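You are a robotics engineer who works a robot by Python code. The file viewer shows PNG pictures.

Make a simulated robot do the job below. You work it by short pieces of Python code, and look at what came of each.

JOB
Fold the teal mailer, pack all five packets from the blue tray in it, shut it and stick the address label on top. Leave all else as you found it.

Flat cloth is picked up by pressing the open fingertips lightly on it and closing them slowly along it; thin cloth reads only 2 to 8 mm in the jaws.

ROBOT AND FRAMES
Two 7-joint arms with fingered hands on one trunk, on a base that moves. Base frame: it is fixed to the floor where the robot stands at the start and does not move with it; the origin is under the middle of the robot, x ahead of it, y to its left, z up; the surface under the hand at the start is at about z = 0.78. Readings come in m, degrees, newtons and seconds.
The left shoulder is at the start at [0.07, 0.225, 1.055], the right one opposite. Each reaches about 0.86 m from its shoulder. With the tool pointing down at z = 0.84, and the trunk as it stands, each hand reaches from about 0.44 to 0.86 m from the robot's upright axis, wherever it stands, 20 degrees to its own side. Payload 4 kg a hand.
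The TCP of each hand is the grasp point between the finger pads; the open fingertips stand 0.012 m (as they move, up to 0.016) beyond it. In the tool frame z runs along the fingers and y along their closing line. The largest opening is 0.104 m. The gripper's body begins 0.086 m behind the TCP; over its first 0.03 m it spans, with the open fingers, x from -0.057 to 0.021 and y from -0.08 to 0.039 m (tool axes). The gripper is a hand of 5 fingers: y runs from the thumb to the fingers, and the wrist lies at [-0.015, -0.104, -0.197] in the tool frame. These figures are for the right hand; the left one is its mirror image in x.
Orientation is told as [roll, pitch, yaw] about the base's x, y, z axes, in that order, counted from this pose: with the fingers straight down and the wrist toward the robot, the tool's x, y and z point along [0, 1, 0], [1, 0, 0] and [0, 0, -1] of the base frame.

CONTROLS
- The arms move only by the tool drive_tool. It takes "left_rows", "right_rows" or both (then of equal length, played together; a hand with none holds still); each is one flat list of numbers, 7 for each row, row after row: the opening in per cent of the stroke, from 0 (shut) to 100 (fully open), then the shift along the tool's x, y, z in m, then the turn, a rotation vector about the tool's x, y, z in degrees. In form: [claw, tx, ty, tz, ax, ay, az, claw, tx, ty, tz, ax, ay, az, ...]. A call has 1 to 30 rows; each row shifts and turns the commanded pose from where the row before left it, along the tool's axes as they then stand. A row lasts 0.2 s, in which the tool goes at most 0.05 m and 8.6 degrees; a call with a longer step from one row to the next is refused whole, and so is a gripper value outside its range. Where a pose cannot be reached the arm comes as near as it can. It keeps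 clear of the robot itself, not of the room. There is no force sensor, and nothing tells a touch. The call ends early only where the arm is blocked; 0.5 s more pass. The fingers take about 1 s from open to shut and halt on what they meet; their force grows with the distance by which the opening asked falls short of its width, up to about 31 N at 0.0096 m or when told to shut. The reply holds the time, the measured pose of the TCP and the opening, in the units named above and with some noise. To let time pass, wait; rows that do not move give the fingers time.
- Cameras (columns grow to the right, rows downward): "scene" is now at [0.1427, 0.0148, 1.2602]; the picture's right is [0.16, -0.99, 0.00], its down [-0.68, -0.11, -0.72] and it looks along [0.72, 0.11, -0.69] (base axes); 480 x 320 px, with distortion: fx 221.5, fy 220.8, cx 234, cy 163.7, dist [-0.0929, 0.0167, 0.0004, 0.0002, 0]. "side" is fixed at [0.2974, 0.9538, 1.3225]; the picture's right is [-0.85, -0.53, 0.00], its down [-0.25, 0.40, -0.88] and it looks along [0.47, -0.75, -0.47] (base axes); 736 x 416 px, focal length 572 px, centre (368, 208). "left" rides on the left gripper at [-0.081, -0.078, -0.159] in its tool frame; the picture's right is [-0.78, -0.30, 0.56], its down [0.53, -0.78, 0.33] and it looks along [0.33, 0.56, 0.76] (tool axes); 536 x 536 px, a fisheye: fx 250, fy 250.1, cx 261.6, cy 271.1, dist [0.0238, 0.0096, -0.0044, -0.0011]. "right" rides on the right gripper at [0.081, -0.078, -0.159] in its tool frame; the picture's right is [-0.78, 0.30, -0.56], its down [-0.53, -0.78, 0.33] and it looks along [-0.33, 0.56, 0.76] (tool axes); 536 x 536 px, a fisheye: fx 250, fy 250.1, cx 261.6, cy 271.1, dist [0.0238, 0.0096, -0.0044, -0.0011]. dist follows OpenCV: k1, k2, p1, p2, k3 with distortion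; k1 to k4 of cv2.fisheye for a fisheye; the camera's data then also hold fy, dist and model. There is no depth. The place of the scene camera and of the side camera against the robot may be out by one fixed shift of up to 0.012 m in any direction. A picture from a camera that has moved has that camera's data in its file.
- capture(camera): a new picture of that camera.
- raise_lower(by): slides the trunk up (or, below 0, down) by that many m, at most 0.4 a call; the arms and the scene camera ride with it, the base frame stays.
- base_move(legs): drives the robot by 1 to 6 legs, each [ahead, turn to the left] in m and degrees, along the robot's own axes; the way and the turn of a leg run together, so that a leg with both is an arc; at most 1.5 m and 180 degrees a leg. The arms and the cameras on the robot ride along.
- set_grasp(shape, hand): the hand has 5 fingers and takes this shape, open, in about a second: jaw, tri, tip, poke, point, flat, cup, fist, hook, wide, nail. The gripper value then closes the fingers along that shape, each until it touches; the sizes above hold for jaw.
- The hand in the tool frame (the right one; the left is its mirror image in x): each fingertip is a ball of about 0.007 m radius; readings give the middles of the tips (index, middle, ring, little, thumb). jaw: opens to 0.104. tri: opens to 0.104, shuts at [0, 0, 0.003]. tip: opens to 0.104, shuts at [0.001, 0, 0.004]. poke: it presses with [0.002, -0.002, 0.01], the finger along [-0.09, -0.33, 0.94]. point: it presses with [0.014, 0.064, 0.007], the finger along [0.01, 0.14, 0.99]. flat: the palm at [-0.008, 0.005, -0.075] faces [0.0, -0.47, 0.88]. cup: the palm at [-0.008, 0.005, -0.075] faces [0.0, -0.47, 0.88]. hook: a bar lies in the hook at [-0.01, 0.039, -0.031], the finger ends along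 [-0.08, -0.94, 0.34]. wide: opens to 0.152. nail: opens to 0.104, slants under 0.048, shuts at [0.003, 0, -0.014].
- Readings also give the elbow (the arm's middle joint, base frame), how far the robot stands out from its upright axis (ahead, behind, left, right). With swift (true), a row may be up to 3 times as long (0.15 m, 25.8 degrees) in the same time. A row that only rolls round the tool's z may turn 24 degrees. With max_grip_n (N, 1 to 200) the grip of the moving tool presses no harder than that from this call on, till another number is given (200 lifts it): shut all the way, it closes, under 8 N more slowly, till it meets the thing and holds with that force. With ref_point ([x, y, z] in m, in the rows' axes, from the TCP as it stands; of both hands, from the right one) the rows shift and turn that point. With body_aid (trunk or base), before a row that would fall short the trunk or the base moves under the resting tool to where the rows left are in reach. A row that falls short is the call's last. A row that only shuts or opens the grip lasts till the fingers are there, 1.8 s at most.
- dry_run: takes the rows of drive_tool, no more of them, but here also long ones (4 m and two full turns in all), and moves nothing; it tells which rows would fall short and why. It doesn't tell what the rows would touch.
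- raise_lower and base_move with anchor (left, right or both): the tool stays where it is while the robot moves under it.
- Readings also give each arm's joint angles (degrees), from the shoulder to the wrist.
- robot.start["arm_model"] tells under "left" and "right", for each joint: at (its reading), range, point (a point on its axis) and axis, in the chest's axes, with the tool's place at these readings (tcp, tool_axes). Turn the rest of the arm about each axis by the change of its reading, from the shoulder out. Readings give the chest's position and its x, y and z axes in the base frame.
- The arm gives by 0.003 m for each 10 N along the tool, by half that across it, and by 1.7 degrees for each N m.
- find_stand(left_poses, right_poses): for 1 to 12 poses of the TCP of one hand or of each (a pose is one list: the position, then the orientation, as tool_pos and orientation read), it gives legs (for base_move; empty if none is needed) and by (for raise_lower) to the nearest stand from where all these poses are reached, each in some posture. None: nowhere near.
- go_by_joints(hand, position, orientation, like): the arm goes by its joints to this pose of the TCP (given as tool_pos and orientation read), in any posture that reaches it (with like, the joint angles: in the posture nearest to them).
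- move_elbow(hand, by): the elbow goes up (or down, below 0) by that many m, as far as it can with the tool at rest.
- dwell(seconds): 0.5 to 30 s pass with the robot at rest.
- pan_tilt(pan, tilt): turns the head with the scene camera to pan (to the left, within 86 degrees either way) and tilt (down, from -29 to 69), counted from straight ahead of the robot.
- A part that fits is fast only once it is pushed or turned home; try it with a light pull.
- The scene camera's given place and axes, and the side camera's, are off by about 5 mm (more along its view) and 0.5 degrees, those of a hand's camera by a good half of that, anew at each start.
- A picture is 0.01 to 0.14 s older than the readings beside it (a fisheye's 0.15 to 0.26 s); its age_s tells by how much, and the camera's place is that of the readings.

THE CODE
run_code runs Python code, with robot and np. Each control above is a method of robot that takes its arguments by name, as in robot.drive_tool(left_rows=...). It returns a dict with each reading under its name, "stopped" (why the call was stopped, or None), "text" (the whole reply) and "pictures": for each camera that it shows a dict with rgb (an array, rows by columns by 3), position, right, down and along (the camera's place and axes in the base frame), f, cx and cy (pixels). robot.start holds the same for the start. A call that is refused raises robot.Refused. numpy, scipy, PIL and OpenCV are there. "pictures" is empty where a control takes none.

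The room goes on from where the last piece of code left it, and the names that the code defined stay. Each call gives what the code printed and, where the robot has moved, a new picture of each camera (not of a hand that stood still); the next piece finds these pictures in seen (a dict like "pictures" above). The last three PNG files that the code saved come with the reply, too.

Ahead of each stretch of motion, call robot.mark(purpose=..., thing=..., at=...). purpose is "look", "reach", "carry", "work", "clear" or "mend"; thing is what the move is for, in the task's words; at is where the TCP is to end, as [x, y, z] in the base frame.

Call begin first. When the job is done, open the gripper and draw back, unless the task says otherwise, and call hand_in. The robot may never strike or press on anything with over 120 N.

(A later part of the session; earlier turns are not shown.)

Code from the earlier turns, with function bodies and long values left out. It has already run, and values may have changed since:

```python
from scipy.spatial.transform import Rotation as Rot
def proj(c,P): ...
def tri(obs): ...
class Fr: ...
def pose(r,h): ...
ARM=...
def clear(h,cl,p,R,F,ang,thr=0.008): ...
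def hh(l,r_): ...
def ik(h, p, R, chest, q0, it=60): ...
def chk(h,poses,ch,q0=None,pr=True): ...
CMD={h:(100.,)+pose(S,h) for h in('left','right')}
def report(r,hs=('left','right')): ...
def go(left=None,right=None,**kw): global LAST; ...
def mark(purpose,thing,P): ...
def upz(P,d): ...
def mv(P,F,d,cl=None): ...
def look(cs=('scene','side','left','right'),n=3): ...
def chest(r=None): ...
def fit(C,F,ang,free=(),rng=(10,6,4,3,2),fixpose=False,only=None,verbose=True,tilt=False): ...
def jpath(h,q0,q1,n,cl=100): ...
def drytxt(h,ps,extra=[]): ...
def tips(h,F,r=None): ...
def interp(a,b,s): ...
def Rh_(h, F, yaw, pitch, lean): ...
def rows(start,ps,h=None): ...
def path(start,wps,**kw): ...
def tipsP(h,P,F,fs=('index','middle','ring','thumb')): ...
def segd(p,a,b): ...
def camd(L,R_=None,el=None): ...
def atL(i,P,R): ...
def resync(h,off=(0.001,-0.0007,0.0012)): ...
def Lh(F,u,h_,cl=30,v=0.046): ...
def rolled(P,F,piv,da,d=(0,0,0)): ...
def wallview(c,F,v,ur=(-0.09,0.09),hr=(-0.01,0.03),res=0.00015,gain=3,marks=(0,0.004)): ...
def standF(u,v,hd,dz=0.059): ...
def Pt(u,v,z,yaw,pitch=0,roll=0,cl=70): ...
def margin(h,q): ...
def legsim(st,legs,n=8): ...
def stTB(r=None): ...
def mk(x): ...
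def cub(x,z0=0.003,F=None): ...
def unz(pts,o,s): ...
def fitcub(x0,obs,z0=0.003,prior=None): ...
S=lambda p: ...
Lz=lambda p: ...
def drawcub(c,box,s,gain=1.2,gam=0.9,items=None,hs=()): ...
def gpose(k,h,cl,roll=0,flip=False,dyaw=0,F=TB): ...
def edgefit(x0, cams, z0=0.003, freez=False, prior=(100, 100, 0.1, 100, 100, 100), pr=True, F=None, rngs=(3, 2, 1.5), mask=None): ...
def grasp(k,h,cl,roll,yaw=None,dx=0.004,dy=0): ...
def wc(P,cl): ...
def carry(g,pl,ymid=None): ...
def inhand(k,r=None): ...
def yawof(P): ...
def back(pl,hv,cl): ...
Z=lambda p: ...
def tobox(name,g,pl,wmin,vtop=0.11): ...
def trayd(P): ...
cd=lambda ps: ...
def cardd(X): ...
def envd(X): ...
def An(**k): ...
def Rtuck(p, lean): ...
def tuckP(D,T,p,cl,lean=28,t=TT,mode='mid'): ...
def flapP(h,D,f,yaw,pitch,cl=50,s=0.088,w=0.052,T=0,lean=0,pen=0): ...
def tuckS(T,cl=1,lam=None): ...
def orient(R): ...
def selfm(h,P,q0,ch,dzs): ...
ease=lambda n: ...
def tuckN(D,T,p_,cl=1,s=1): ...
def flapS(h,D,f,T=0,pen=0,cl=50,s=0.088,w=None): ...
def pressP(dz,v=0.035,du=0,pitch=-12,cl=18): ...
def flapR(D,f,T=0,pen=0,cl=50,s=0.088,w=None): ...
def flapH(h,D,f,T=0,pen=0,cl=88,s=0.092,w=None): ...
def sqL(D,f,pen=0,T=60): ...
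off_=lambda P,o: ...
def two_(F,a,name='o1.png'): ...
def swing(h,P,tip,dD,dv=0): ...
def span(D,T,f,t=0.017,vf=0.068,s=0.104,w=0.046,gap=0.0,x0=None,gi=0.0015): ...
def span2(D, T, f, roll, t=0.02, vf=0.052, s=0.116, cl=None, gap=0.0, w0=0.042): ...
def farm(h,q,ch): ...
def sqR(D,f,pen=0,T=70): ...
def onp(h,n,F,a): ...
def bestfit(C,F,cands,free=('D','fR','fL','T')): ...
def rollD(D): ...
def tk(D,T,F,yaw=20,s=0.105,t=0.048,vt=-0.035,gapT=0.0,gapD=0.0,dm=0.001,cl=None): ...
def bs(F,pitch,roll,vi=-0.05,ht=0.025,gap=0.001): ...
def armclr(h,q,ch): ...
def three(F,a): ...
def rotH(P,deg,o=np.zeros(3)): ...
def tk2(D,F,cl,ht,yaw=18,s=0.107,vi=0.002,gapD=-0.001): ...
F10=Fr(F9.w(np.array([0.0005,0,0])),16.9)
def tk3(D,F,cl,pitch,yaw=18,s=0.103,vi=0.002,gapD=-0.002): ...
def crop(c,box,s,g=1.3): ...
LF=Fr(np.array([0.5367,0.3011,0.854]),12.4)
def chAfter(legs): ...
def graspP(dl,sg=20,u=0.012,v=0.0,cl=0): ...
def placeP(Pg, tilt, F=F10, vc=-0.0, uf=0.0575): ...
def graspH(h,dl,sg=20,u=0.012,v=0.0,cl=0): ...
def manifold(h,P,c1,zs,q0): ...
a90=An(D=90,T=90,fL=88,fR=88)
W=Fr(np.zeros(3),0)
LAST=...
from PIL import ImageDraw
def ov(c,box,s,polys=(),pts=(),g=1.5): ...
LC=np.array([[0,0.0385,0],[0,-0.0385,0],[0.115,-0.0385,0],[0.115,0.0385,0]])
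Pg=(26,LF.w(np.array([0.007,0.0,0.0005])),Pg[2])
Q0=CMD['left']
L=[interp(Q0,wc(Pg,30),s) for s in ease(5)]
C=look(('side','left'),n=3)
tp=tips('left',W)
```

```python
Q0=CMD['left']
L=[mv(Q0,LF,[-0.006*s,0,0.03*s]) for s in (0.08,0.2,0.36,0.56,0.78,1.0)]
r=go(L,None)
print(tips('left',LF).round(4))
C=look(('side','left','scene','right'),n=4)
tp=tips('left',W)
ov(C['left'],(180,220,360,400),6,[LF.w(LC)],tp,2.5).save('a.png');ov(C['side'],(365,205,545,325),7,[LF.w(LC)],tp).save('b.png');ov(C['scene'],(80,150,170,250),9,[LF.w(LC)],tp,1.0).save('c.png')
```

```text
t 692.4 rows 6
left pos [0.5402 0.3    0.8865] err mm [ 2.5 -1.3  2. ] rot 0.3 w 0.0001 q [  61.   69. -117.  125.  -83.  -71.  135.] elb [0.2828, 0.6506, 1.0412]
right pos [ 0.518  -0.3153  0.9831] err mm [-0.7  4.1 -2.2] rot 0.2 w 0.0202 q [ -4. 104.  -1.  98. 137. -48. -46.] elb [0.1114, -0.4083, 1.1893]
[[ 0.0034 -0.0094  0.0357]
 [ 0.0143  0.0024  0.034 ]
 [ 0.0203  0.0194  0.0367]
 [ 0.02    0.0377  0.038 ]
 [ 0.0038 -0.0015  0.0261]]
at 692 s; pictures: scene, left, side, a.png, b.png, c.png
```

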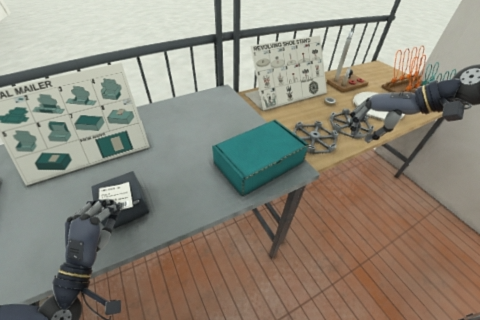

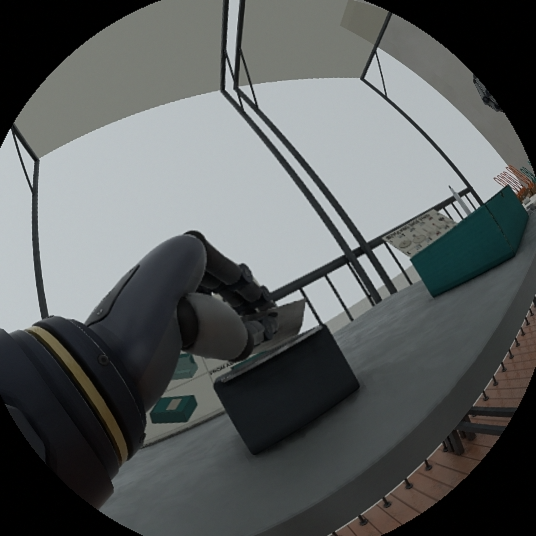

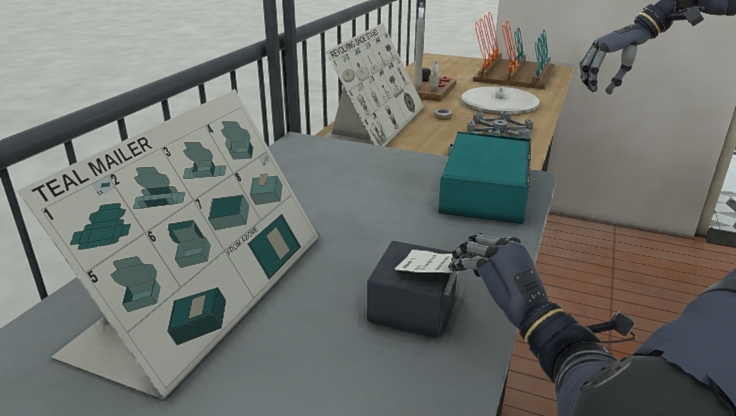

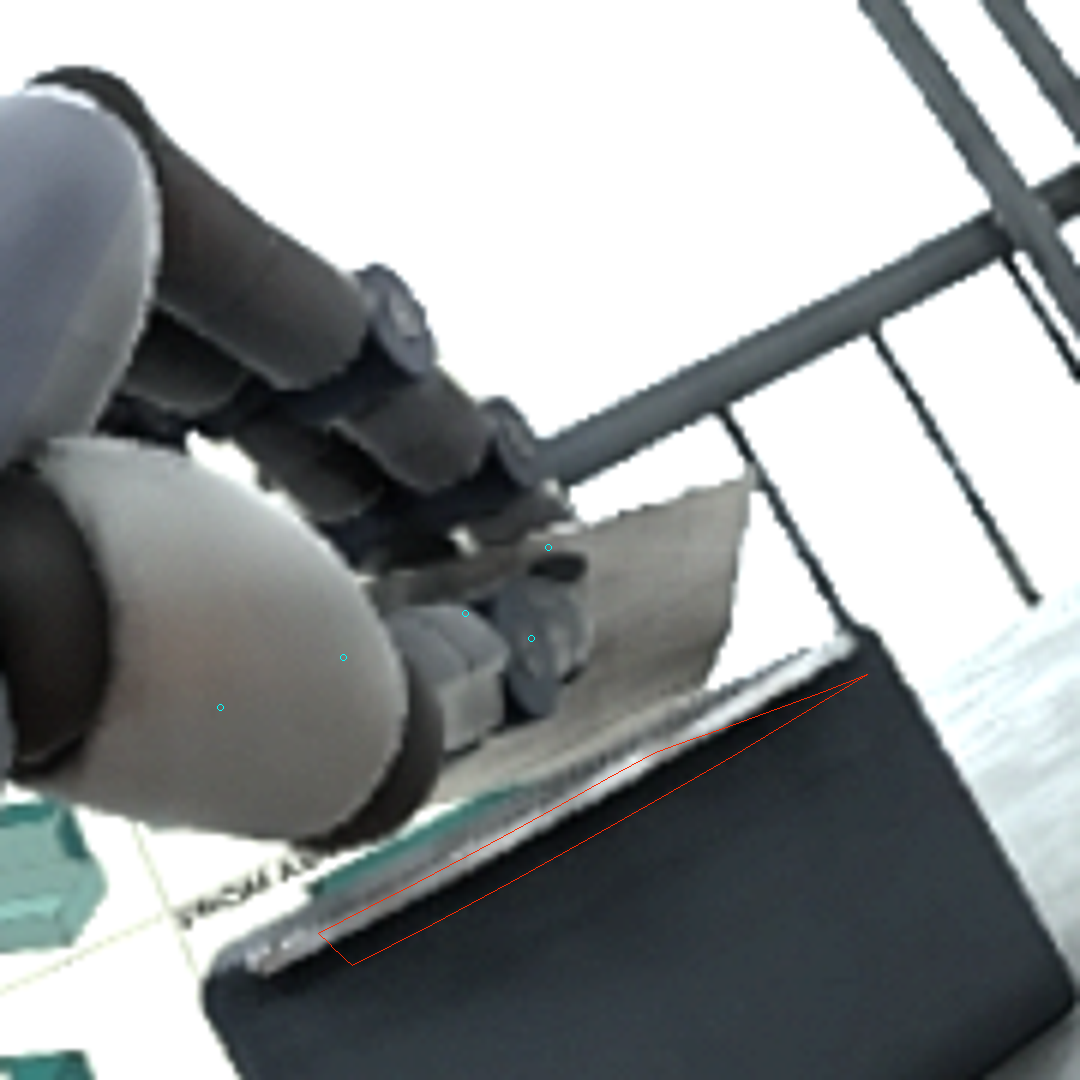

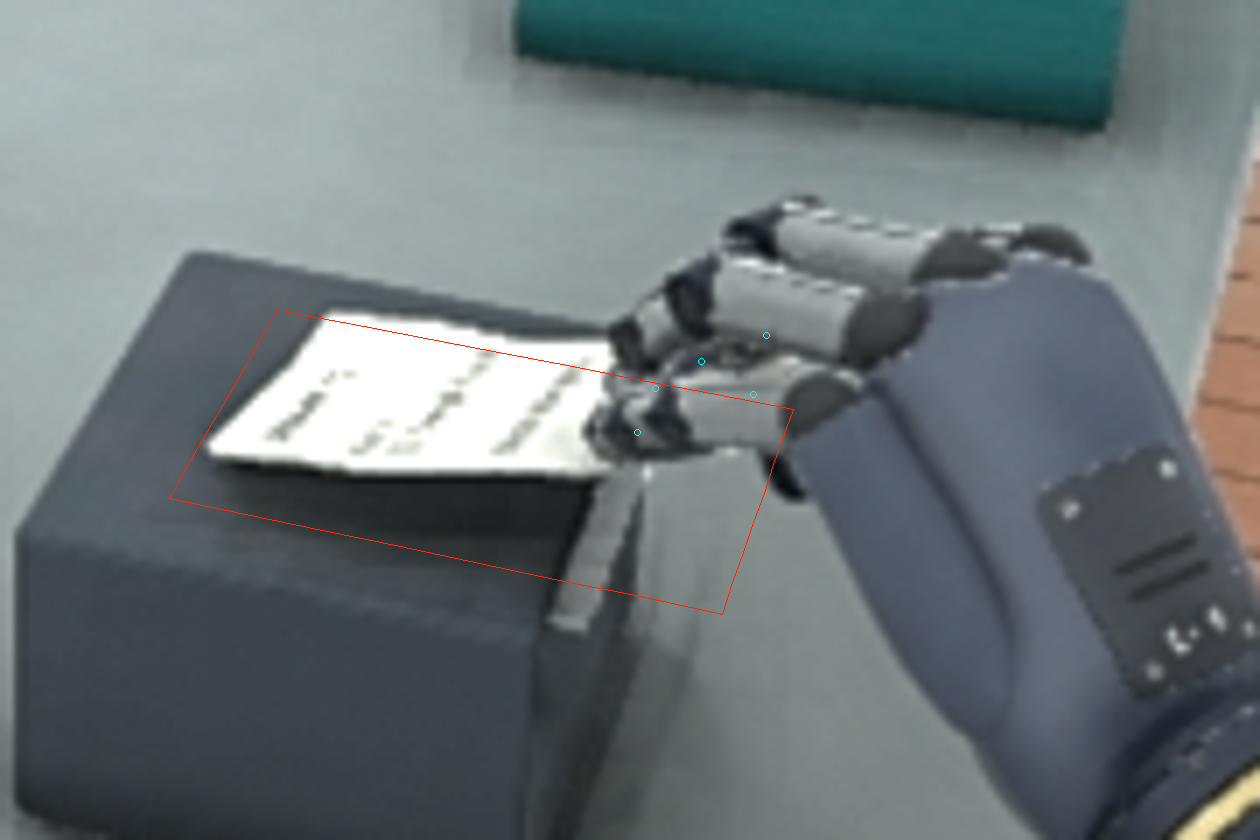

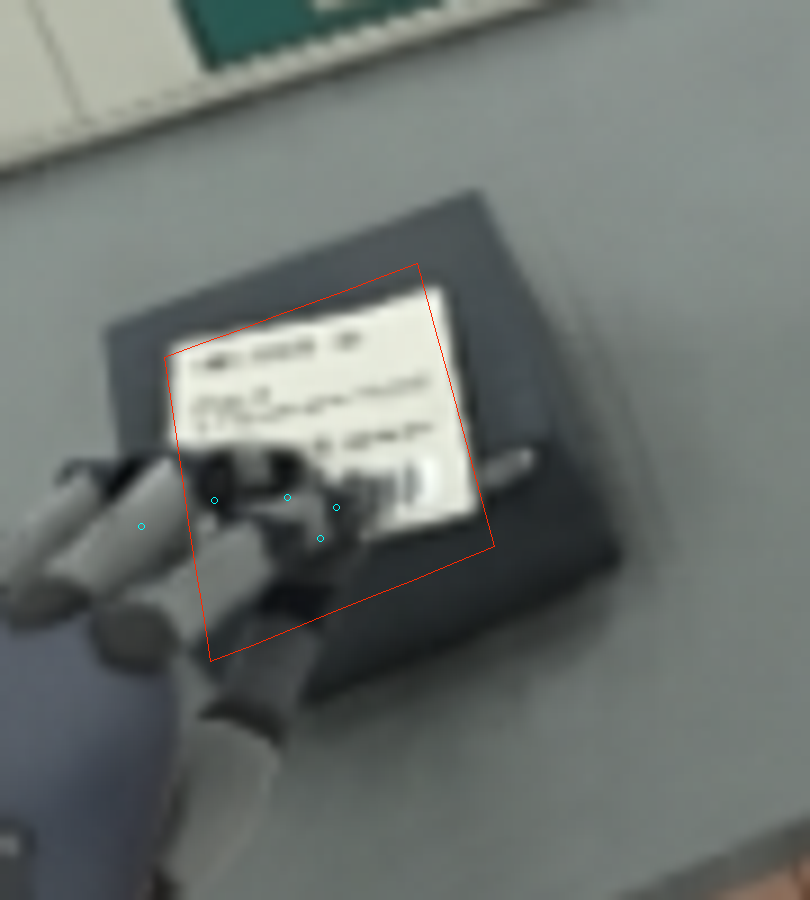

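```python
Q0=CMD['left']
L=path(Q0,[mv(Q0,LF,[0.002,-0.004,0.025])+(0.009,),mv(Q0,LF,[0.012,-0.045,0.055])+(0.016,)])
print(len(L),drytxt('left',L))
mark('carry','address label',L[-1])
r=go(L,None)
print(tips('left',LF).round(4))
C=look(('side','left','scene','right'),n=4)
tp=tips('left',W)
ov(C['left'],(180,240,360,420),6,[],tp,2.5).save('a.png');ov(C['side'],(385,175,565,295),7,[],tp).save('b.png');ov(C['scene'],(85,130,175,230),9,[],tp,1.0).save('c.png')
```

```text
7 every row is in reach
t 694.3 rows 7
left pos [0.5623 0.2598 0.9432] err mm [ 3.2 -0.1  3.7] rot 0.2 w 0.0001 q [  66.   65. -112.  131.  -70.  -67.  125.] elb [0.3095, 0.6389, 1.0487]
right pos [ 0.518  -0.3151  0.9832] err mm [-0.7  4.3 -2.1] rot 0.2 w 0.0202 q [ -4. 103.  -1.  98. 137. -48. -47.] elb [0.1113, -0.4107, 1.1899]
[[ 0.0163 -0.0534  0.0924]
 [ 0.0273 -0.0416  0.0907]
 [ 0.0332 -0.0246  0.0934]
 [ 0.033  -0.0063  0.0946]
 [ 0.0168 -0.0455  0.0828]]
at 694 s; pictures: scene, left, side, a.png, b.png, c.png
```

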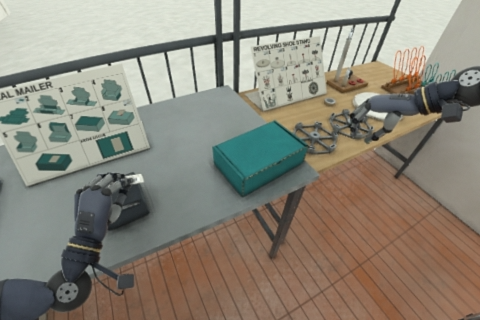

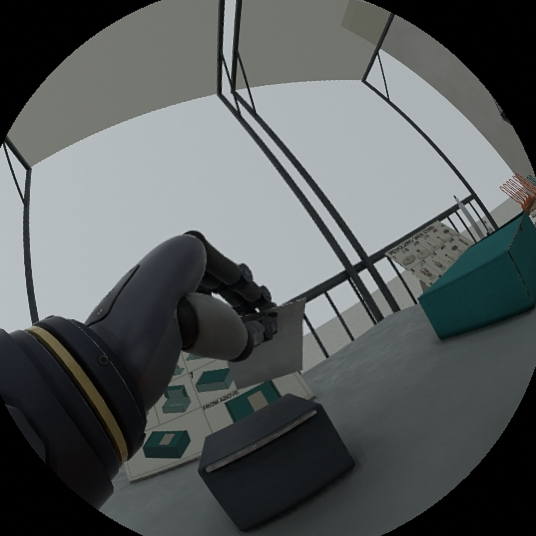

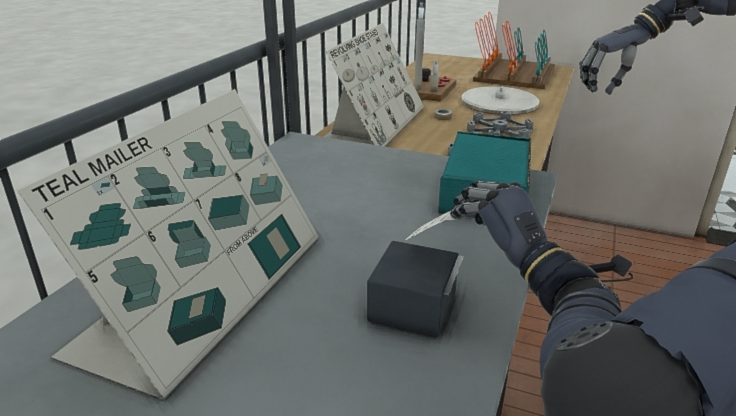

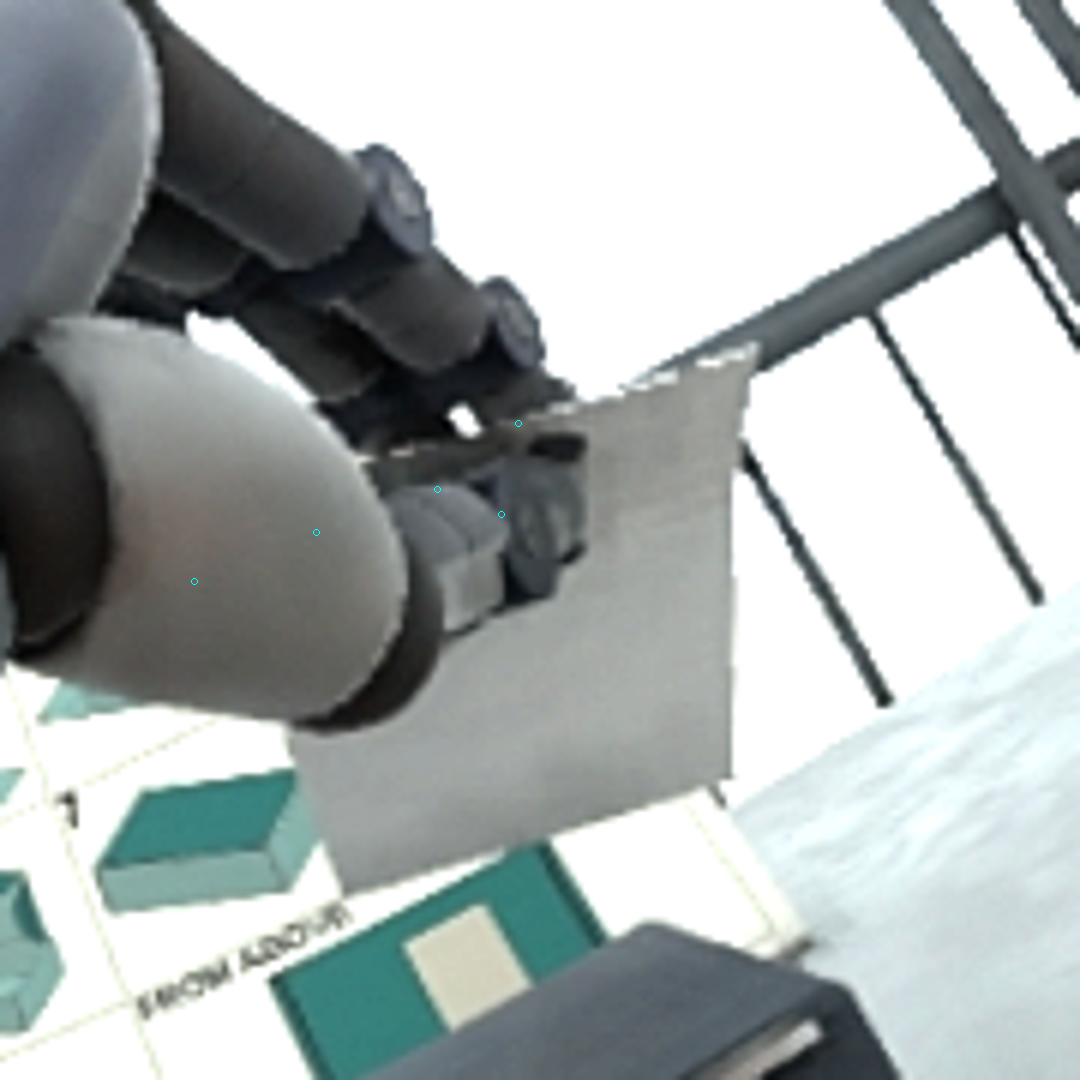

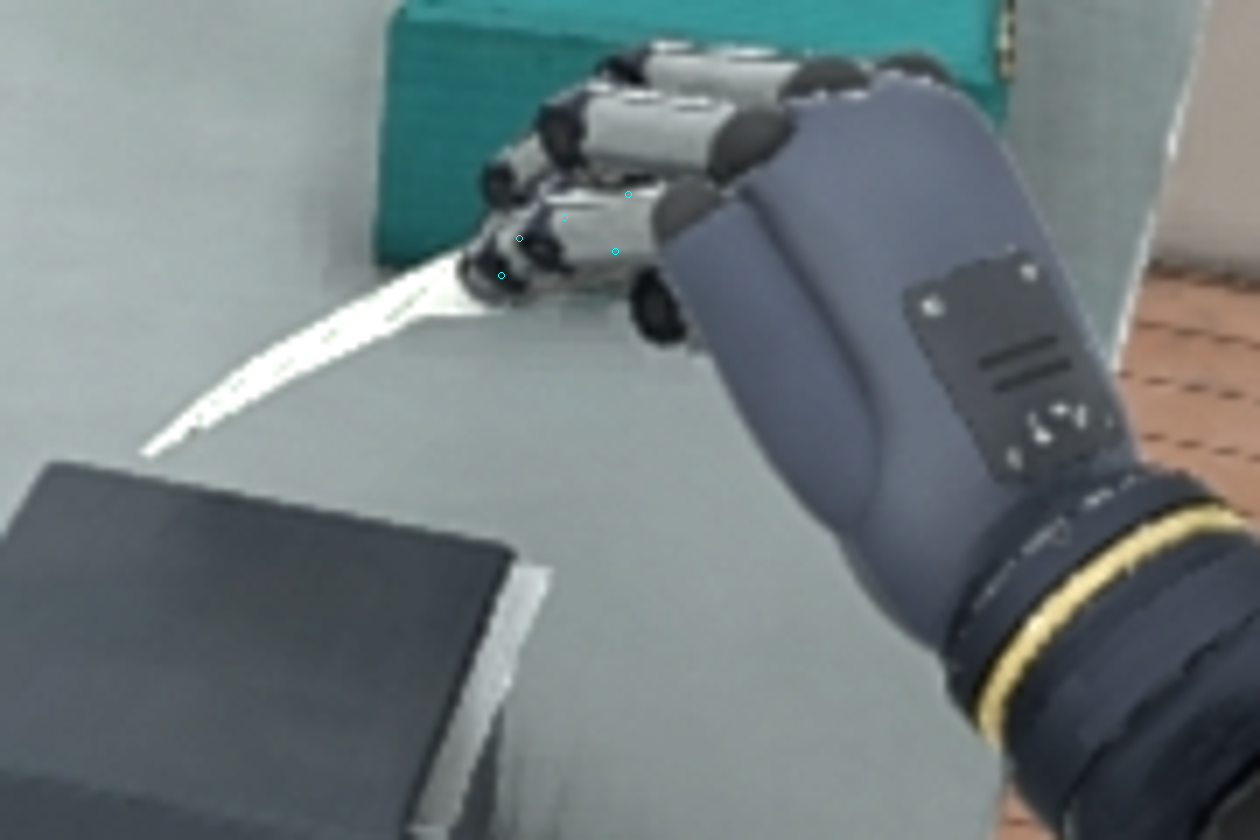

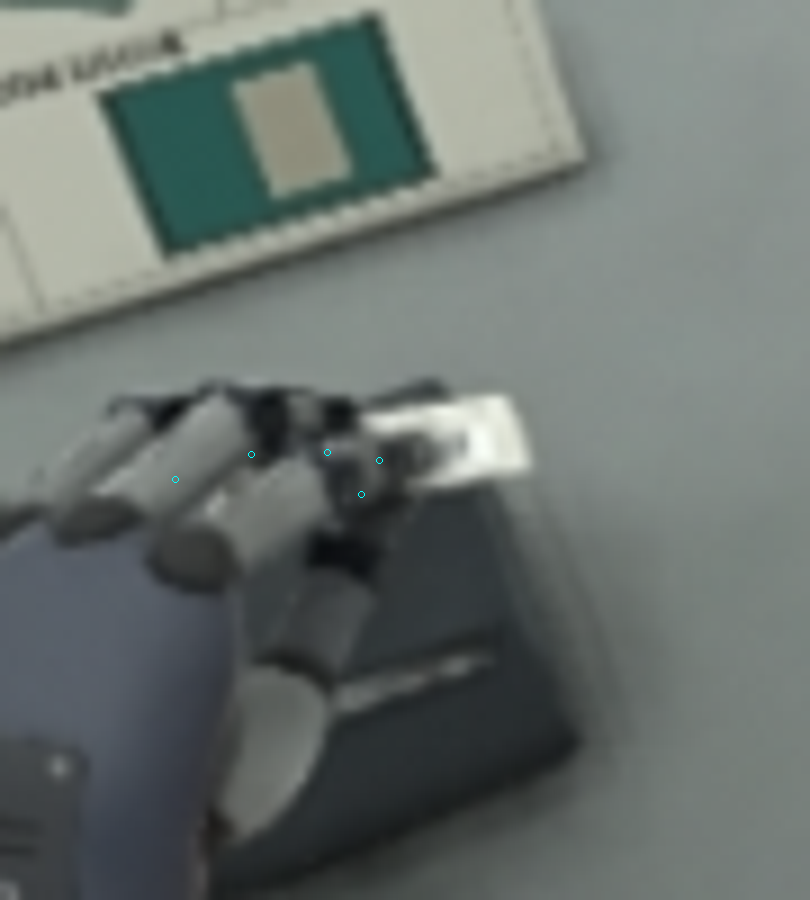

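```python
uvL={'FR':(306.2,297.0),'BR':(301.5,369.0),'BL':(237.0,388.7)}
p,R=pose(LAST,'left')
print('FR',[ (np.round(LF.l(x[0]),4),x[1]) for x in [tri([(C['left'],uvL['FR']),(C['scene'],(143.4-1.5,181.7))])]])
print('BR',[ (np.round(LF.l(x[0]),4),x[1]) for x in [tri([(C['left'],uvL['BR']),(C['scene'],(141.2-1.5,173.4))])]])
for k in('BR','BL'): print(k,'side',[ (np.round(LF.l(x[0]),4),x[1]) for x in [tri([(C['left'],uvL[k]),(C['side'],(404.9+3,239.5-2))])]])
print('TCP',LF.l(p).round(4))
crop(C['right'],(40,40,160,140),9,1.8).save('a.png')
```

```text
FR [(array([ 0.003 , -0.0833,  0.0856]), [array([-0.2,  0. ]), array([0.1, 0. ])])]
BR [(array([ 0.0952, -0.0782,  0.0246]), [array([ 1.2, -0.1]), array([-0.5, -0.1])])]
BR side [(array([ 0.1183, -0.0768,  0.0115]), [array([-0.5,  9.7]), array([ 1.4, -7.2])])]
BL side [(array([ 0.1008, -0.0059,  0.041 ]), [array([ 0., -1.]), array([-0.1,  0.7])])]
TCP [ 0.0161 -0.0458  0.0892]
at 694 s; pictures: a.png
```

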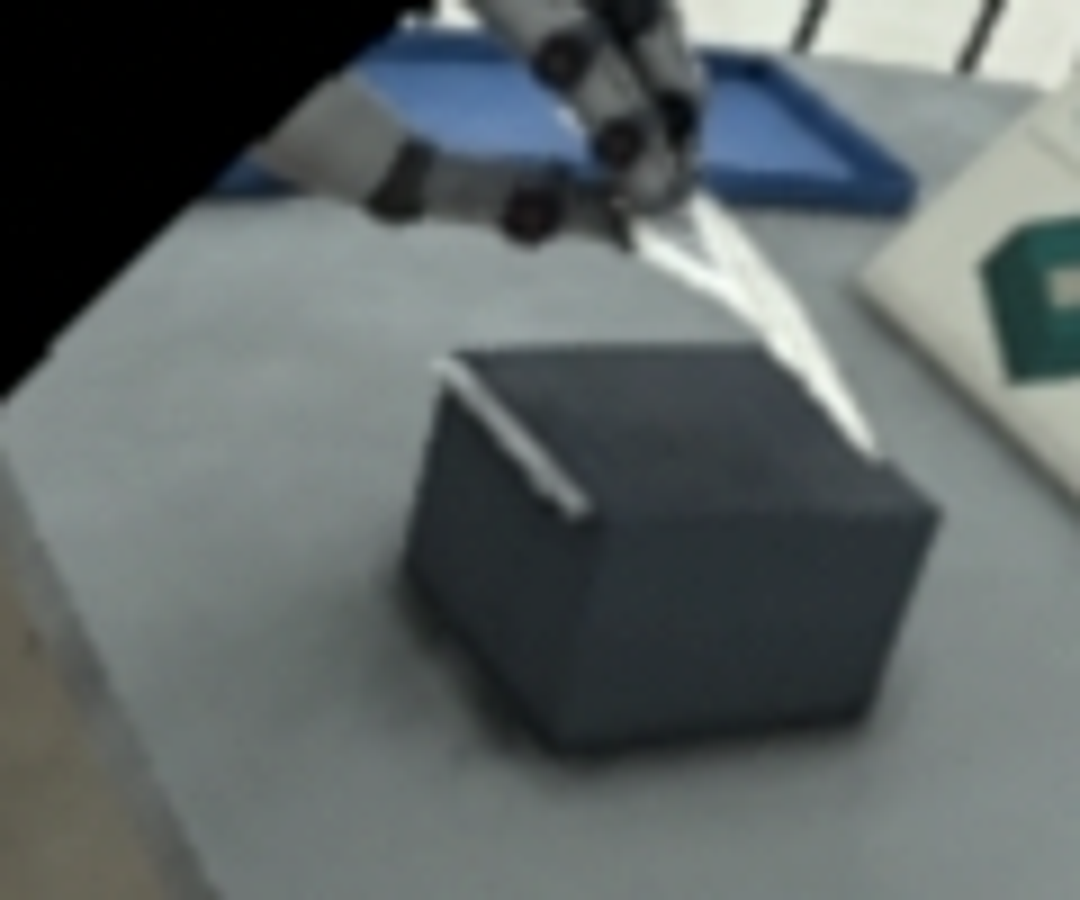

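```python
obs={'FR':[('left',uvL['FR']),('scene',(141.9,181.7)),('right',(110,65.6))],'BR':[('left',uvL['BR']),('right',(137.1,90.1))],'BL':[('left',uvL['BL']),('side',(407.9,237.5))]}
K={}
for k,o in obs.items():
    x=tri([(C[c],uv) for c,uv in o]);K[k]=x[0];print(k,(LF.l(x[0])-LF.l(p)).round(4),x[1])
print(np.linalg.norm(K['BR']-K['BL']),np.linalg.norm(K['BR']-K['FR']))
# box check
G,a=fit(C,F10,An(D=90,T=92,fL=88,fR=88),free=(),rng=(6,4,3,2),verbose=False);print(F10.l(G.o).round(4),G.yaw)
for cam in ('scene','right','side','left'):
    G_,_=fit({cam:C[cam]},F10,An(D=90,T=92,fL=88,fR=88),free=(),rng=(6,4,3,2),verbose=False);print(cam,F10.l(G_.o).round(4),round(G_.yaw,1))
```

```text
FR [-0.0143 -0.0368 -0.0012] [array([-1.9, -2.7]), array([-0.4, -0.2]), array([-0.4,  1.5])]
BR [ 0.0804 -0.0307 -0.0622] [array([-1.5, -1.3]), array([-0.3,  0.9])]
BL [ 0.0847  0.0399 -0.0482] [array([ 0., -1.]), array([-0.1,  0.7])]
0.07206760741239455 0.11276178971634905
[ 0.0005 -0.0003  0.    ] 17.073680547351074
scene [-0.0019 -0.0001  0.    ] 16.6
right [ 0.0014 -0.0003  0.    ] 17.5
side [0.0004 0.0028 0.    ] 16.8
left [ 0.0023 -0.0018  0.    ] 17.5
at 694 s; pictures: none, as the robot has not moved
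```

```python
FB=Fr(F10.w(np.array([0.0005,-0.0002,0])),17.0)
p,R=pose(LAST,'left');pL0,RL0=p,R
farm_=(K['BR']+K['BL'])/2;ey=K['BL']-K['BR'];ey/=np.linalg.norm(ey)
ex=farm_-(p+np.array([0,0,-0.0005]));print('tcp off centre',ex@ey);ex-=ey*(ex@ey);Lg=np.linalg.norm(ex);ex/=Lg;print('chord',Lg)
ML=R.T@np.array([ex,ey,np.cross(ex,ey)]).T   # label axes in the tool
farT=R.T@(farm_-p);KT={k:R.T@(v-p) for k,v in K.items()}
HL=0.0775
def layR(slope,roll): return FB.R@Rot.from_euler('xy',[roll,slope],degrees=True).as_matrix()@ML.T
for sl,ro in [(33,11),(36,5),(38,3),(42,3),(40,0)]:
    Rn=layR(sl,ro);z=FB.R.T@Rn[:,2];x=FB.R.T@Rn[:,0]
    print(sl,ro,'hand slope %.0f head %.0f xtilt %.0f'%(-np.degrees(np.arcsin(z[2])),np.degrees(np.arctan2(z[1],z[0])),np.degrees(np.arcsin(x[2]))))
    for hh_ in (0.02,0.028,0.035):
        P=(0,FB.w(np.array([-0.037,-0.015,HL+hh_])),Rn);q,ep,er,el=ik('left',P[1],P[2],chest(),np.array([45,-5,-80,75,-55,-55,100.]))
        print('    ',hh_,clear('left',*P,FB,a90,0.012),np.round(q),round(ep),el.round(2))
```

```text
tcp off centre -0.001170399209187111
chord 0.09911936776618928
33 11 hand slope 18 head -41 xtilt -1
     0.02 ['F:thumbP -7', 'D:thumbP -10', 'T:thumbP -10'] [ 48. -12. -86.  60. -70. -61. 113.] 0 [0.38 0.26 0.91]
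     0.028 ['F:thumbP 0', 'D:thumbP -2', 'T:thumbP -2'] [ 48. -11. -85.  62. -69. -60. 112.] 0 [0.38 0.26 0.91]
     0.035 ['F:thumbP 7', 'D:thumbP 5', 'T:thumbP 5'] [ 48. -11. -84.  63. -68. -60. 110.] 0 [0.38 0.26 0.91]
36 5 hand slope 18 head -40 xtilt -7
     0.02 ['F:thumbP -8', 'D:thumbP -10', 'T:thumbP -10'] [ 47. -15. -85.  56. -70. -65. 118.] 0 [0.37 0.24 0.9 ]
     0.028 ['F:thumbP -1', 'D:thumbP -2', 'T:thumbP -2'] [ 47. -15. -84.  58. -70. -65. 116.] 0 [0.37 0.24 0.9 ]
     0.035 ['F:thumbP 6', 'D:thumbP 5', 'T:thumbP 5'] [ 47. -14. -84.  59. -69. -65. 115.] 0 [0.37 0.24 0.91]
38 3 hand slope 18 head -39 xtilt -9
     0.02 ['F:thumbP -8', 'D:thumbP -9', 'T:thumbP -9'] [ 46. -16. -84.  56. -70. -67. 119.] 0 [0.36 0.23 0.9 ]
     0.028 ['F:thumbP -0', 'D:thumbP -1', 'T:thumbP -1'] [ 47. -16. -83.  57. -69. -66. 117.] 0 [0.36 0.23 0.9 ]
     0.035 ['F:thumbP 6', 'D:thumbP 6', 'T:thumbP 6'] [ 47. -15. -83.  59. -69. -66. 116.] 0 [0.37 0.24 0.91]
42 3 hand slope 21 head -40 xtilt -12
     0.02 ['F:thumbP -5', 'D:thumbP -6', 'T:thumbP -6'] [ 46. -16. -82.  58. -67. -65. 116.] 0 [0.36 0.24 0.9 ]
     0.028 ['F:thumbP 2', 'D:thumbP 2', 'T:thumbP 2'] [ 46. -15. -81.  60. -66. -65. 115.] 0 [0.36 0.24 0.9 ]
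     0.035 ['F:thumbP 9', 'D:thumbP 9', 'T:thumbP 9'] [ 46. -15. -80.  61. -66. -65. 113.] 0 [0.36 0.24 0.9 ]
40 0 hand slope 18 head -38 xtilt -12
     0.02 ['F:thumbP -8', 'D:thumbP -8', 'T:thumbP -8'] [ 46. -18. -83.  54. -69. -69. 121.] 0 [0.36 0.22 0.9 ]
     0.028 ['F:thumbP -0', 'D:thumbP -0', 'T:thumbP -0'] [ 46. -17. -83.  55. -69. -68. 119.] 0 [0.36 0.23 0.9 ]
     0.035 ['F:thumbP 7', 'D:thumbP 7', 'T:thumbP 7'] [ 46. -17. -82.  57. -68. -68. 118.] 0 [0.36 0.23 0.91]
at 694 s; pictures: none, as the robot has not moved
```

```python
VL=-0.015;UF=0.061
Rlay=layR(37,4)
def farAt(Rn,u,h): return (0,FB.w(np.array([u,VL,h]))-Rn@farT,Rn)
eL=np.array([0.002,-0.001,0.002])
Phov=off_(farAt(Rlay,UF,HL+0.018),-eL);print(FB.l(Phov[1]),{k:FB.l(Phov[1]+eL+Rlay@v).round(4) for k,v in KT.items()})
Q0=CMD['left'];mid=interp(Q0,Phov,0.55);mid=(0,mid[1]+np.array([0.01,0,0.022]),mid[2])
L=path(Q0,[mid+(0.034,),off_(interp(Q0,Phov,0.93),np.array([0,0,0.01]))+(0.03,),Phov+(0.012,)]);print(len(L))
Pend=(0,FB.w(np.array([UF-0.094,VL,HL+0.034])),layR(42,4))
print(drytxt('left',L,[Pend]))
q,_=chk('left',L[::3]+[L[-1],Pend],chest(),LAST['left_joint angles'])
print([round(float(FB.l(P[1]+P[2]@KT['BR'])[2]),3) for P in L])
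for yaw in (20,35,50):
  for u in (0.042,0.048):
    Rr=Rh_('right',FB,yaw,0,0);P=(4,FB.w(np.array([u,VL+0.003,HL+0.011])),Rr)
    q,ep,er,el=ik('right',P[1],P[2],chest(),np.array(LAST['right_joint angles']))
    print(yaw,u,np.round(q),round(ep),el.round(2),hh(Pend,P),hh(Pend,upz(P,0.03)),tipsP('right',P,FB).round(3).tolist())
```

```text
[-0.0197 -0.0122  0.1537] {'FR': array([-0.0313, -0.0507,  0.1603]), 'BR': array([ 0.0595, -0.0509,  0.0935]), 'BL': array([0.0625, 0.0209, 0.0975])}
15
every row is in reach
   [  66.   58. -110.  130.  -66.  -70.  121.] err 0 mm 0 deg elbow [0.34 0.62 1.03]
   [  66.   39. -104.  121.  -54.  -76.  112.] err 0 mm 0 deg elbow [0.4  0.53 1.01]
   [  66.   22. -100.  108.  -49.  -78.  109.] err 0 mm 0 deg elbow [0.44 0.44 0.99]
   [ 64.   5. -97.  89. -48. -77. 110.] err 0 mm 0 deg elbow [0.44 0.34 0.97]
   [ 62.  -8. -96.  72. -48. -75. 114.] err 0 mm 0 deg elbow [0.43 0.27 0.97]
   [ 62. -12. -96.  65. -49. -74. 117.] err 0 mm 0 deg elbow [0.42 0.25 0.96]
   [ 58. -14. -97.  61. -48. -74. 120.] err 0 mm 0 deg elbow [0.4  0.24 0.95]
[0.1, 0.105, 0.108, 0.111, 0.113, 0.114, 0.115, 0.114, 0.112, 0.109, 0.106, 0.103, 0.1, 0.096, 0.091]
20 0.042 [-64. 145.  36.  82. 141. -17. -30.] 23 [ 0.35 -0.29  1.22] middleT-thumbP 15 middleM-thumbP 29 [[0.048, -0.003, 0.085], [0.054, -0.019, 0.085], [0.061, -0.035, 0.089], [0.033, -0.015, 0.086]]
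20 0.048 [-64. 145.  36.  82. 141. -16. -30.] 27 [ 0.35 -0.29  1.22] middleT-thumbP 21 middleM-thumbP 34 [[0.054, -0.003, 0.085], [0.06, -0.019, 0.085], [0.067, -0.035, 0.089], [0.039, -0.015, 0.086]]
35 0.042 [-64. 145.  35.  80. 162. -23. -62.] 29 [ 0.35 -0.29  1.22] middleT-thumbP 20 middleM-thumbP 34 [[0.046, -0.002, 0.085], [0.056, -0.016, 0.085], [0.066, -0.029, 0.089], [0.034, -0.018, 0.086]]
35 0.048 [-64. 145.  35.  80. 162. -22. -62.] 32 [ 0.35 -0.29  1.22] middleT-thumbP 25 middleM-thumbP 38 [[0.052, -0.002, 0.085], [0.062, -0.016, 0.085], [0.072, -0.029, 0.089], [0.04, -0.018, 0.086]]
50 0.042 [-64. 145.  36.  78. 162. -29. -74.] 36 [ 0.35 -0.29  1.22] middleT-thumbP 26 middleM-thumbP 40 [[0.043, -0.001, 0.085], [0.056, -0.012, 0.085], [0.07, -0.022, 0.089], [0.036, -0.02, 0.086]]
50 0.048 [-64. 145.  36.  78. 162. -28. -74.] 40 [ 0.35 -0.29  1.22] middleT-thumbP 31 middleM-thumbP 44 [[0.049, -0.001, 0.085], [0.062, -0.012, 0.085], [0.076, -0.022, 0.089], [0.042, -0.02, 0.086]]
at 694 s; pictures: scene, side
```

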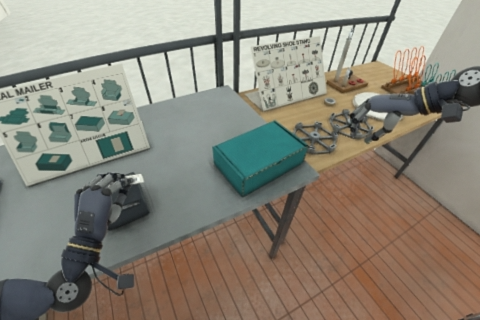

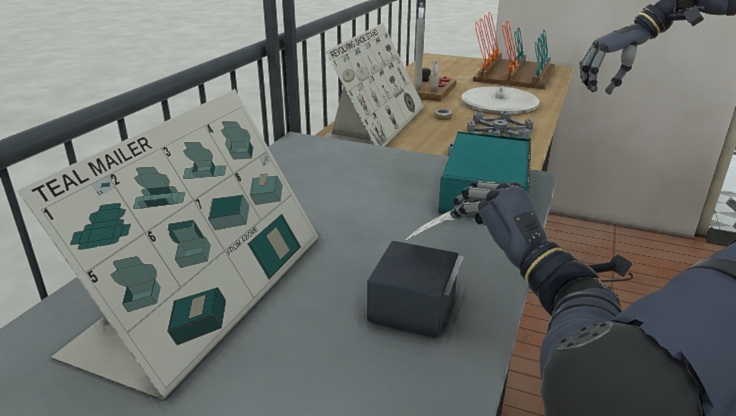

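```python
ch=chest();qr=np.array(LAST['right_joint angles'])
YR=40
Ppin=(4,FB.w(np.array([0.044,VL+0.003,HL+0.011])),Rh_('right',FB,YR,0,0))
Pw=(4,FB.w(np.array([0.065,-0.06,0.175])),Rh_('right',FB,YR,0,0))
for q0 in (qr,[70,45,-60,70,100,-70,0],[50,40,-20,70,100,-80,-10]):
    q,ep,er,el=ik('right',Pw[1],Pw[2],ch,np.array(q0,float));q2,ep2,_,el2=ik('right',Ppin[1],Ppin[2],ch,q);print(np.round(q),round(ep),el.round(2),'|',np.round(q2),round(ep2),el2.round(2))
manifold('right',Pw,ch,(1.0,1.05,1.1,1.15,1.2),q)
qg=ik('right',Pw[1],Pw[2],ch,np.array([70,45,-60,70,100,-70,0.]))[0]
for P in jpath('right',qr,qg,8): print(P[1].round(3),clear('right',*P,FB,a90,0.05),hh(CMD['left'],P))
print(robot.dry_run(right_rows=rows(CMD['right'],path(CMD['right'],[Pw,Ppin])))['text'])
```

```text
[-64. 145.  43.  64. 159. -41. -65.] 24 [ 0.35 -0.29  1.23] | [-64. 145.  35.  79. 162. -24. -66.] 32 [ 0.35 -0.29  1.22]
[ 86.  24. -62.  32.  97. -80. -57.] 0 [ 0.41 -0.23  1.11] | [ 73.  32. -64.  56.  94. -69. -46.] 0 [ 0.38 -0.27  1.04]
[ 82.  21. -42.  32.  78. -85. -57.] 0 [ 0.41 -0.22  1.09] | [ 65.  27. -42.  56.  77. -78. -47.] 0 [ 0.38 -0.25  1.01]
     z 1.00 [ 72.  10.   3.  43.  35. -97. -61.] res 14.2 [ 0.42 -0.17  1.04]
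     z 1.05 [ 76.  10.   3.  36.  35. -96. -63.] res 3.5 [ 0.42 -0.17  1.06]
     z 1.10 [ 85.  -3.  58.  32. -22. -97. -80.] res 0.0 [ 0.44 -0.12  1.1 ]
     z 1.15 [ 96.  -5. 100.  32. -65. -89. -89.] res 0.0 [ 0.44 -0.11  1.15]
     z 1.20 [ 107.    2.  147.   33. -111.  -75.  -90.] res 0.8 [ 0.43 -0.14  1.2 ]
[ 0.525 -0.372  0.967] [] indexT-indexT 577
[ 0.54  -0.395  0.934] [] indexT-indexT 603
[ 0.568 -0.389  0.897] [] indexT-indexT 599
[ 0.607 -0.357  0.87 ] [] indexT-indexT 572
[ 0.652 -0.308  0.861] ['eFR:indexT 26', 'eKR:indexT 47', 'sR:indexT 21', 'tR:indexT 21', 'iR:indexT 27', 'D:indexT 31', 'fR:indexT 31'] indexT-indexT 529
[ 0.695 -0.252  0.872] ['F:thumbT 26', 'K:ringT 39', 'eFR:thumbT 25', 'eKR:middleT 19', 'sR:ringT 13', 'tR:middleT 11', 'iR:middleT 11', 'D:middleT 12', 'T:thumbT 37', 'fR:middleT 12'] indexT-indexT 480
[ 0.732 -0.198  0.905] ['K:middleT 40', 'eFR:thumbT 34', 'sR:thumbT 26', 'tR:thumbT 26', 'iR:thumbT 27', 'D:thumbT 29', 'fR:thumbT 29'] indexT-indexT 436
[ 0.758 -0.155  0.958] [] indexT-indexM 403
right hand would fall short: row 7, 8, 9, 10, 13 (row 7: joint 1, 2, 5 at its end (1 is at the shoulder); short by 0.013 m and 1.0 degrees; another posture of the arm reaches the last pose; with body_aid the robot looks for a place from which the rows are in reach)
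right fingertips at the last pose, as now bent (base frame): [[0.727, -0.095, 0.865], [0.741, -0.104, 0.865], [0.756, -0.112, 0.869], [0.769, -0.118, 0.881], [0.713, -0.127, 0.866]]
at 694 s; pictures: scene, side
```

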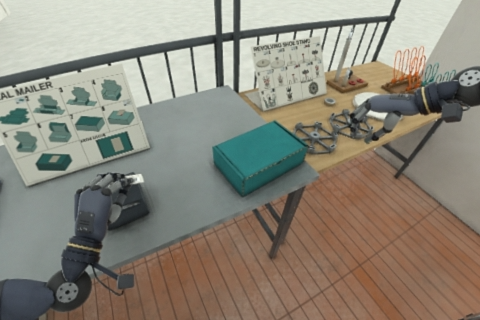

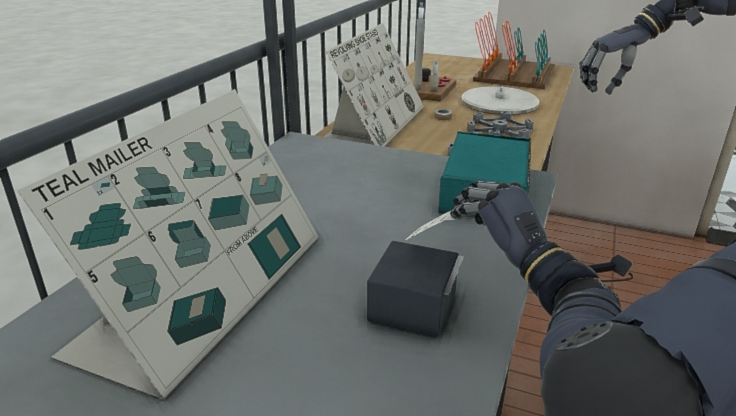

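```python
Pn=(0,)+pose(LAST,'right')
selfm('right',Pn,qr,ch,np.arange(1.18,0.97,-0.02))
print(ARM['right'].keys())
for nm,Pn2 in [('fwd',(0,np.array([0.56,-0.30,0.97]),Pn[2])),('back',(0,np.array([0.50,-0.30,0.97]),Pn[2])),('low',(0,np.array([0.54,-0.30,0.90]),Pn[2]))]:
    q,_=chk('right',path(CMD['right'],[Pn2]),ch,qr,pr=False);print(nm,np.round(q));selfm('right',Pn2,q,ch,np.arange(1.16,0.99,-0.04))
```

```text
z 1.18 [ -5. 101.   2.  98. 134. -49. -44.] res 0.0 [ 0.11  -0.413  1.18 ]
z 1.16 [ -7.  97.   7.  98. 128. -52. -41.] res 0.0 [ 0.11  -0.416  1.16 ]
z 1.14 [-15.  94.  19.  98. 124. -55. -38.] res 0.0 [ 0.11  -0.418  1.14 ]
z 1.12 [-66.  91.  73.  98. 120. -58. -36.] res 0.9 [ 0.112 -0.419  1.123]
z 1.10 [-66.  91.  73.  98. 120. -58. -36.] res 6.7 [ 0.11  -0.419  1.122]
z 1.08 [-66.  91.  73.  99. 119. -57. -36.] res 12.6 [ 0.107 -0.419  1.121]
z 1.06 [-66.  90.  73.  99. 119. -57. -36.] res 18.5 [ 0.105 -0.419  1.12 ]
z 1.04 [ 19.  74.   2.  98. 103. -74. -29.] res 0.0 [ 0.133 -0.409  1.04 ]
z 1.02 [ 20.  70.   5.  98.  99. -78. -28.] res 0.0 [ 0.143 -0.402  1.02 ]
z 1.00 [ 21.  66.   8.  98.  95. -83. -28.] res 0.0 [ 0.154 -0.394  1.   ]
z 0.98 [ 23.  61.  11.  98.  91. -88. -27.] res 0.0 [ 0.168 -0.383  0.98 ]
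dict_keys(['at', 'rng', 'pt', 'ax', 'tcp', 'R'])
fwd [-28. 111.  15.  93. 147. -41. -52.]
z 1.16 [-48. 101.  45.  93. 128. -49. -40.] res 0.0 [ 0.152 -0.413  1.16 ]
z 1.12 [-66.  99.  67.  93. 122. -52. -37.] res 5.6 [ 0.15  -0.416  1.138]
z 1.08 [-66.  98.  67.  94. 122. -51. -37.] res 17.3 [ 0.146 -0.416  1.136]
z 1.04 [-66.  97.  68.  95. 121. -50. -37.] res 29.0 [ 0.142 -0.417  1.135]
z 1.00 [-66.  96.  68.  96. 121. -50. -36.] res 40.8 [ 0.139 -0.417  1.133]
back [  5. 105. -14. 104. 139. -43. -47.]
z 1.16 [ 16.  98. -17. 104. 127. -49. -39.] res 0.0 [ 0.093 -0.415  1.16 ]
z 1.12 [ 85.  92. -80. 104. 118. -55. -34.] res 0.0 [ 0.093 -0.418  1.12 ]
z 1.08 [ 156.   96. -147.  105.  113.  -59.  -31.] res 4.7 [ 0.091 -0.417  1.091]
z 1.04 [ 159.  100. -147.  106.  109.  -60.  -30.] res 13.1 [ 0.084 -0.414  1.07 ]
z 1.00 [ 162.  105. -147.  108.  105.  -63.  -29.] res 21.0 [ 0.079 -0.409  1.043]
low [-33. 105.  13.  96. 144. -34. -57.]
z 1.16 [-40. 101.  25.  96. 135. -38. -50.] res 0.0 [ 0.144 -0.414  1.16 ]
z 1.12 [-66.  96.  56.  97. 125. -42. -44.] res 2.5 [ 0.136 -0.418  1.128]
z 1.08 [-66.  95.  57.  97. 124. -42. -44.] res 14.2 [ 0.132 -0.418  1.126]
z 1.04 [-66.  94.  57.  98. 124. -41. -43.] res 25.9 [ 0.128 -0.418  1.124]
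z 1.00 [-66.  94.  57.  99. 123. -40. -43.] res 37.7 [ 0.123 -0.418  1.123]
at 694 s; pictures: none, as the robot has not moved
```

```python
z0=Pn[1][2]
for pos,yaw,pt in [((0.60,-0.28,1.0),30,8),((0.62,-0.26,1.03),30,8),((0.66,-0.24,1.03),35,10),((0.70,-0.22,1.03),35,15),((0.70,-0.2,1.0),35,5),((0.58,-0.29,0.99),25,8),((0.68,-0.22,1.05),35,5)]:
    P=(4,np.array(pos),Rh_('right',FB,yaw,pt,0));qu,eu,_,_=ik('right',P[1],P[2],ch,qr)
    out=[]
    for q0 in ([50,60,-20,80,100,-80,-30],[80,60,-70,70,110,-60,-40]):
        qg,eg,_,el=ik('right',P[1],P[2],ch,np.array(q0,float));J=jpath('right',qr,qg,10)
        out.append('%s e%.0f elz %.2f sag %.0f'%(np.round(qg),eg,el[2],(min(z0,pos[2])-min(j[1][2] for j in J))*1000))
    print(pos,'upper err %.0f'%eu,np.round(qu[:3]),out)
```

```text
(0.6, -0.28, 1.0) upper err 0 [-40. 121.  26.] ['[ 56.  58. -25.  81.  95. -86. -38.] e0 elz 1.03 sag 10', '[ 82.  69. -68.  81. 114. -70. -42.] e0 elz 1.11 sag 20']
(0.62, -0.26, 1.03) upper err 0 [-41. 126.  28.] ['[ 64.  53. -28.  78.  92. -89. -35.] e0 elz 1.04 sag 3', '[ 87.  64. -68.  78. 112. -72. -38.] e0 elz 1.12 sag 13']
(0.66, -0.24, 1.03) upper err 0 [-53. 130.  40.] ['[ 70.  46. -31.  67.  91. -90. -43.] e0 elz 1.05 sag 13', '[ 87.  56. -68.  67. 114. -74. -46.] e0 elz 1.12 sag 26']
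(0.7, -0.22, 1.03) upper err 0 [-63. 133.  52.] ['[ 72.  40. -31.  59.  90. -85. -47.] e0 elz 1.05 sag 18', '[ 86.  50. -66.  59. 116. -71. -50.] e0 elz 1.11 sag 34']
(0.7, -0.2, 1.0) upper err 0 [-60. 141.  42.] ['[ 73.  38. -37.  60.  84. -88. -43.] e0 elz 1.06 sag 49', '[ 88.  46. -72.  60. 109. -73. -44.] e0 elz 1.12 sag 62']
(0.58, -0.29, 0.99) upper err 0 [-34. 117.  21.] ['[ 49.  63. -22.  88.  95. -81. -33.] e0 elz 1.03 sag 10', '[ 81.  75. -69.  88. 113. -65. -38.] e0 elz 1.11 sag 18']
(0.68, -0.22, 1.05) upper err 0 [-53. 139.  39.] ['[ 78.  40. -35.  61.  86. -93. -41.] e0 elz 1.08 sag 19', '[ 93.  48. -71.  61. 110. -79. -43.] e0 elz 1.14 sag 34']
at 694 s; pictures: none, as the robot has not moved
```

```python
Pw1=(20,np.array([0.712,-0.218,1.03]),Rh_('right',FB,35,14,0))
qg=ik('right',Pw1[1],Pw1[2],ch,np.array([72,40,-31,59,90,-85,-47.]))[0];print(np.round(qg),ik('right',Pw1[1],Pw1[2],ch,qr)[:2])
mark('reach','address label (to press it on the lid)',Pw1)
try:
    r=robot.go_by_joints(hand='right',position=[float(x) for x in Pw1[1]],orientation=[float(x) for x in orient(Pw1[2])],like=[float(x) for x in qg]);LAST=r;CMD['right']=Pw1;print(r['stopped']);report(r)
except robot.Refused as e: print('refused',e)
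```

```text
[ 74.  38. -32.  55.  89. -86. -48.] (array([-64.    , 135.8731,  51.6635,  55.7551, 162.    , -57.7638, -67.8433]), np.float64(0.7765484145159953))
None
left pos [0.5625 0.2599 0.9428] err mm [ 3.4 -0.   3.3] rot 0.3 w 0.0001 q [  68.   65. -113.  131.  -70.  -68.  125.] elb [0.3101, 0.6414, 1.0467]
right pos [ 0.7127 -0.2183  1.03  ] err mm [ 0.7 -0.3  0. ] rot 0.3 w 0.0202 q [ 76.  39. -36.  55.  92. -85. -48.] elb [0.353, -0.3113, 1.0633]
at 698 s; pictures: scene, right, side
```

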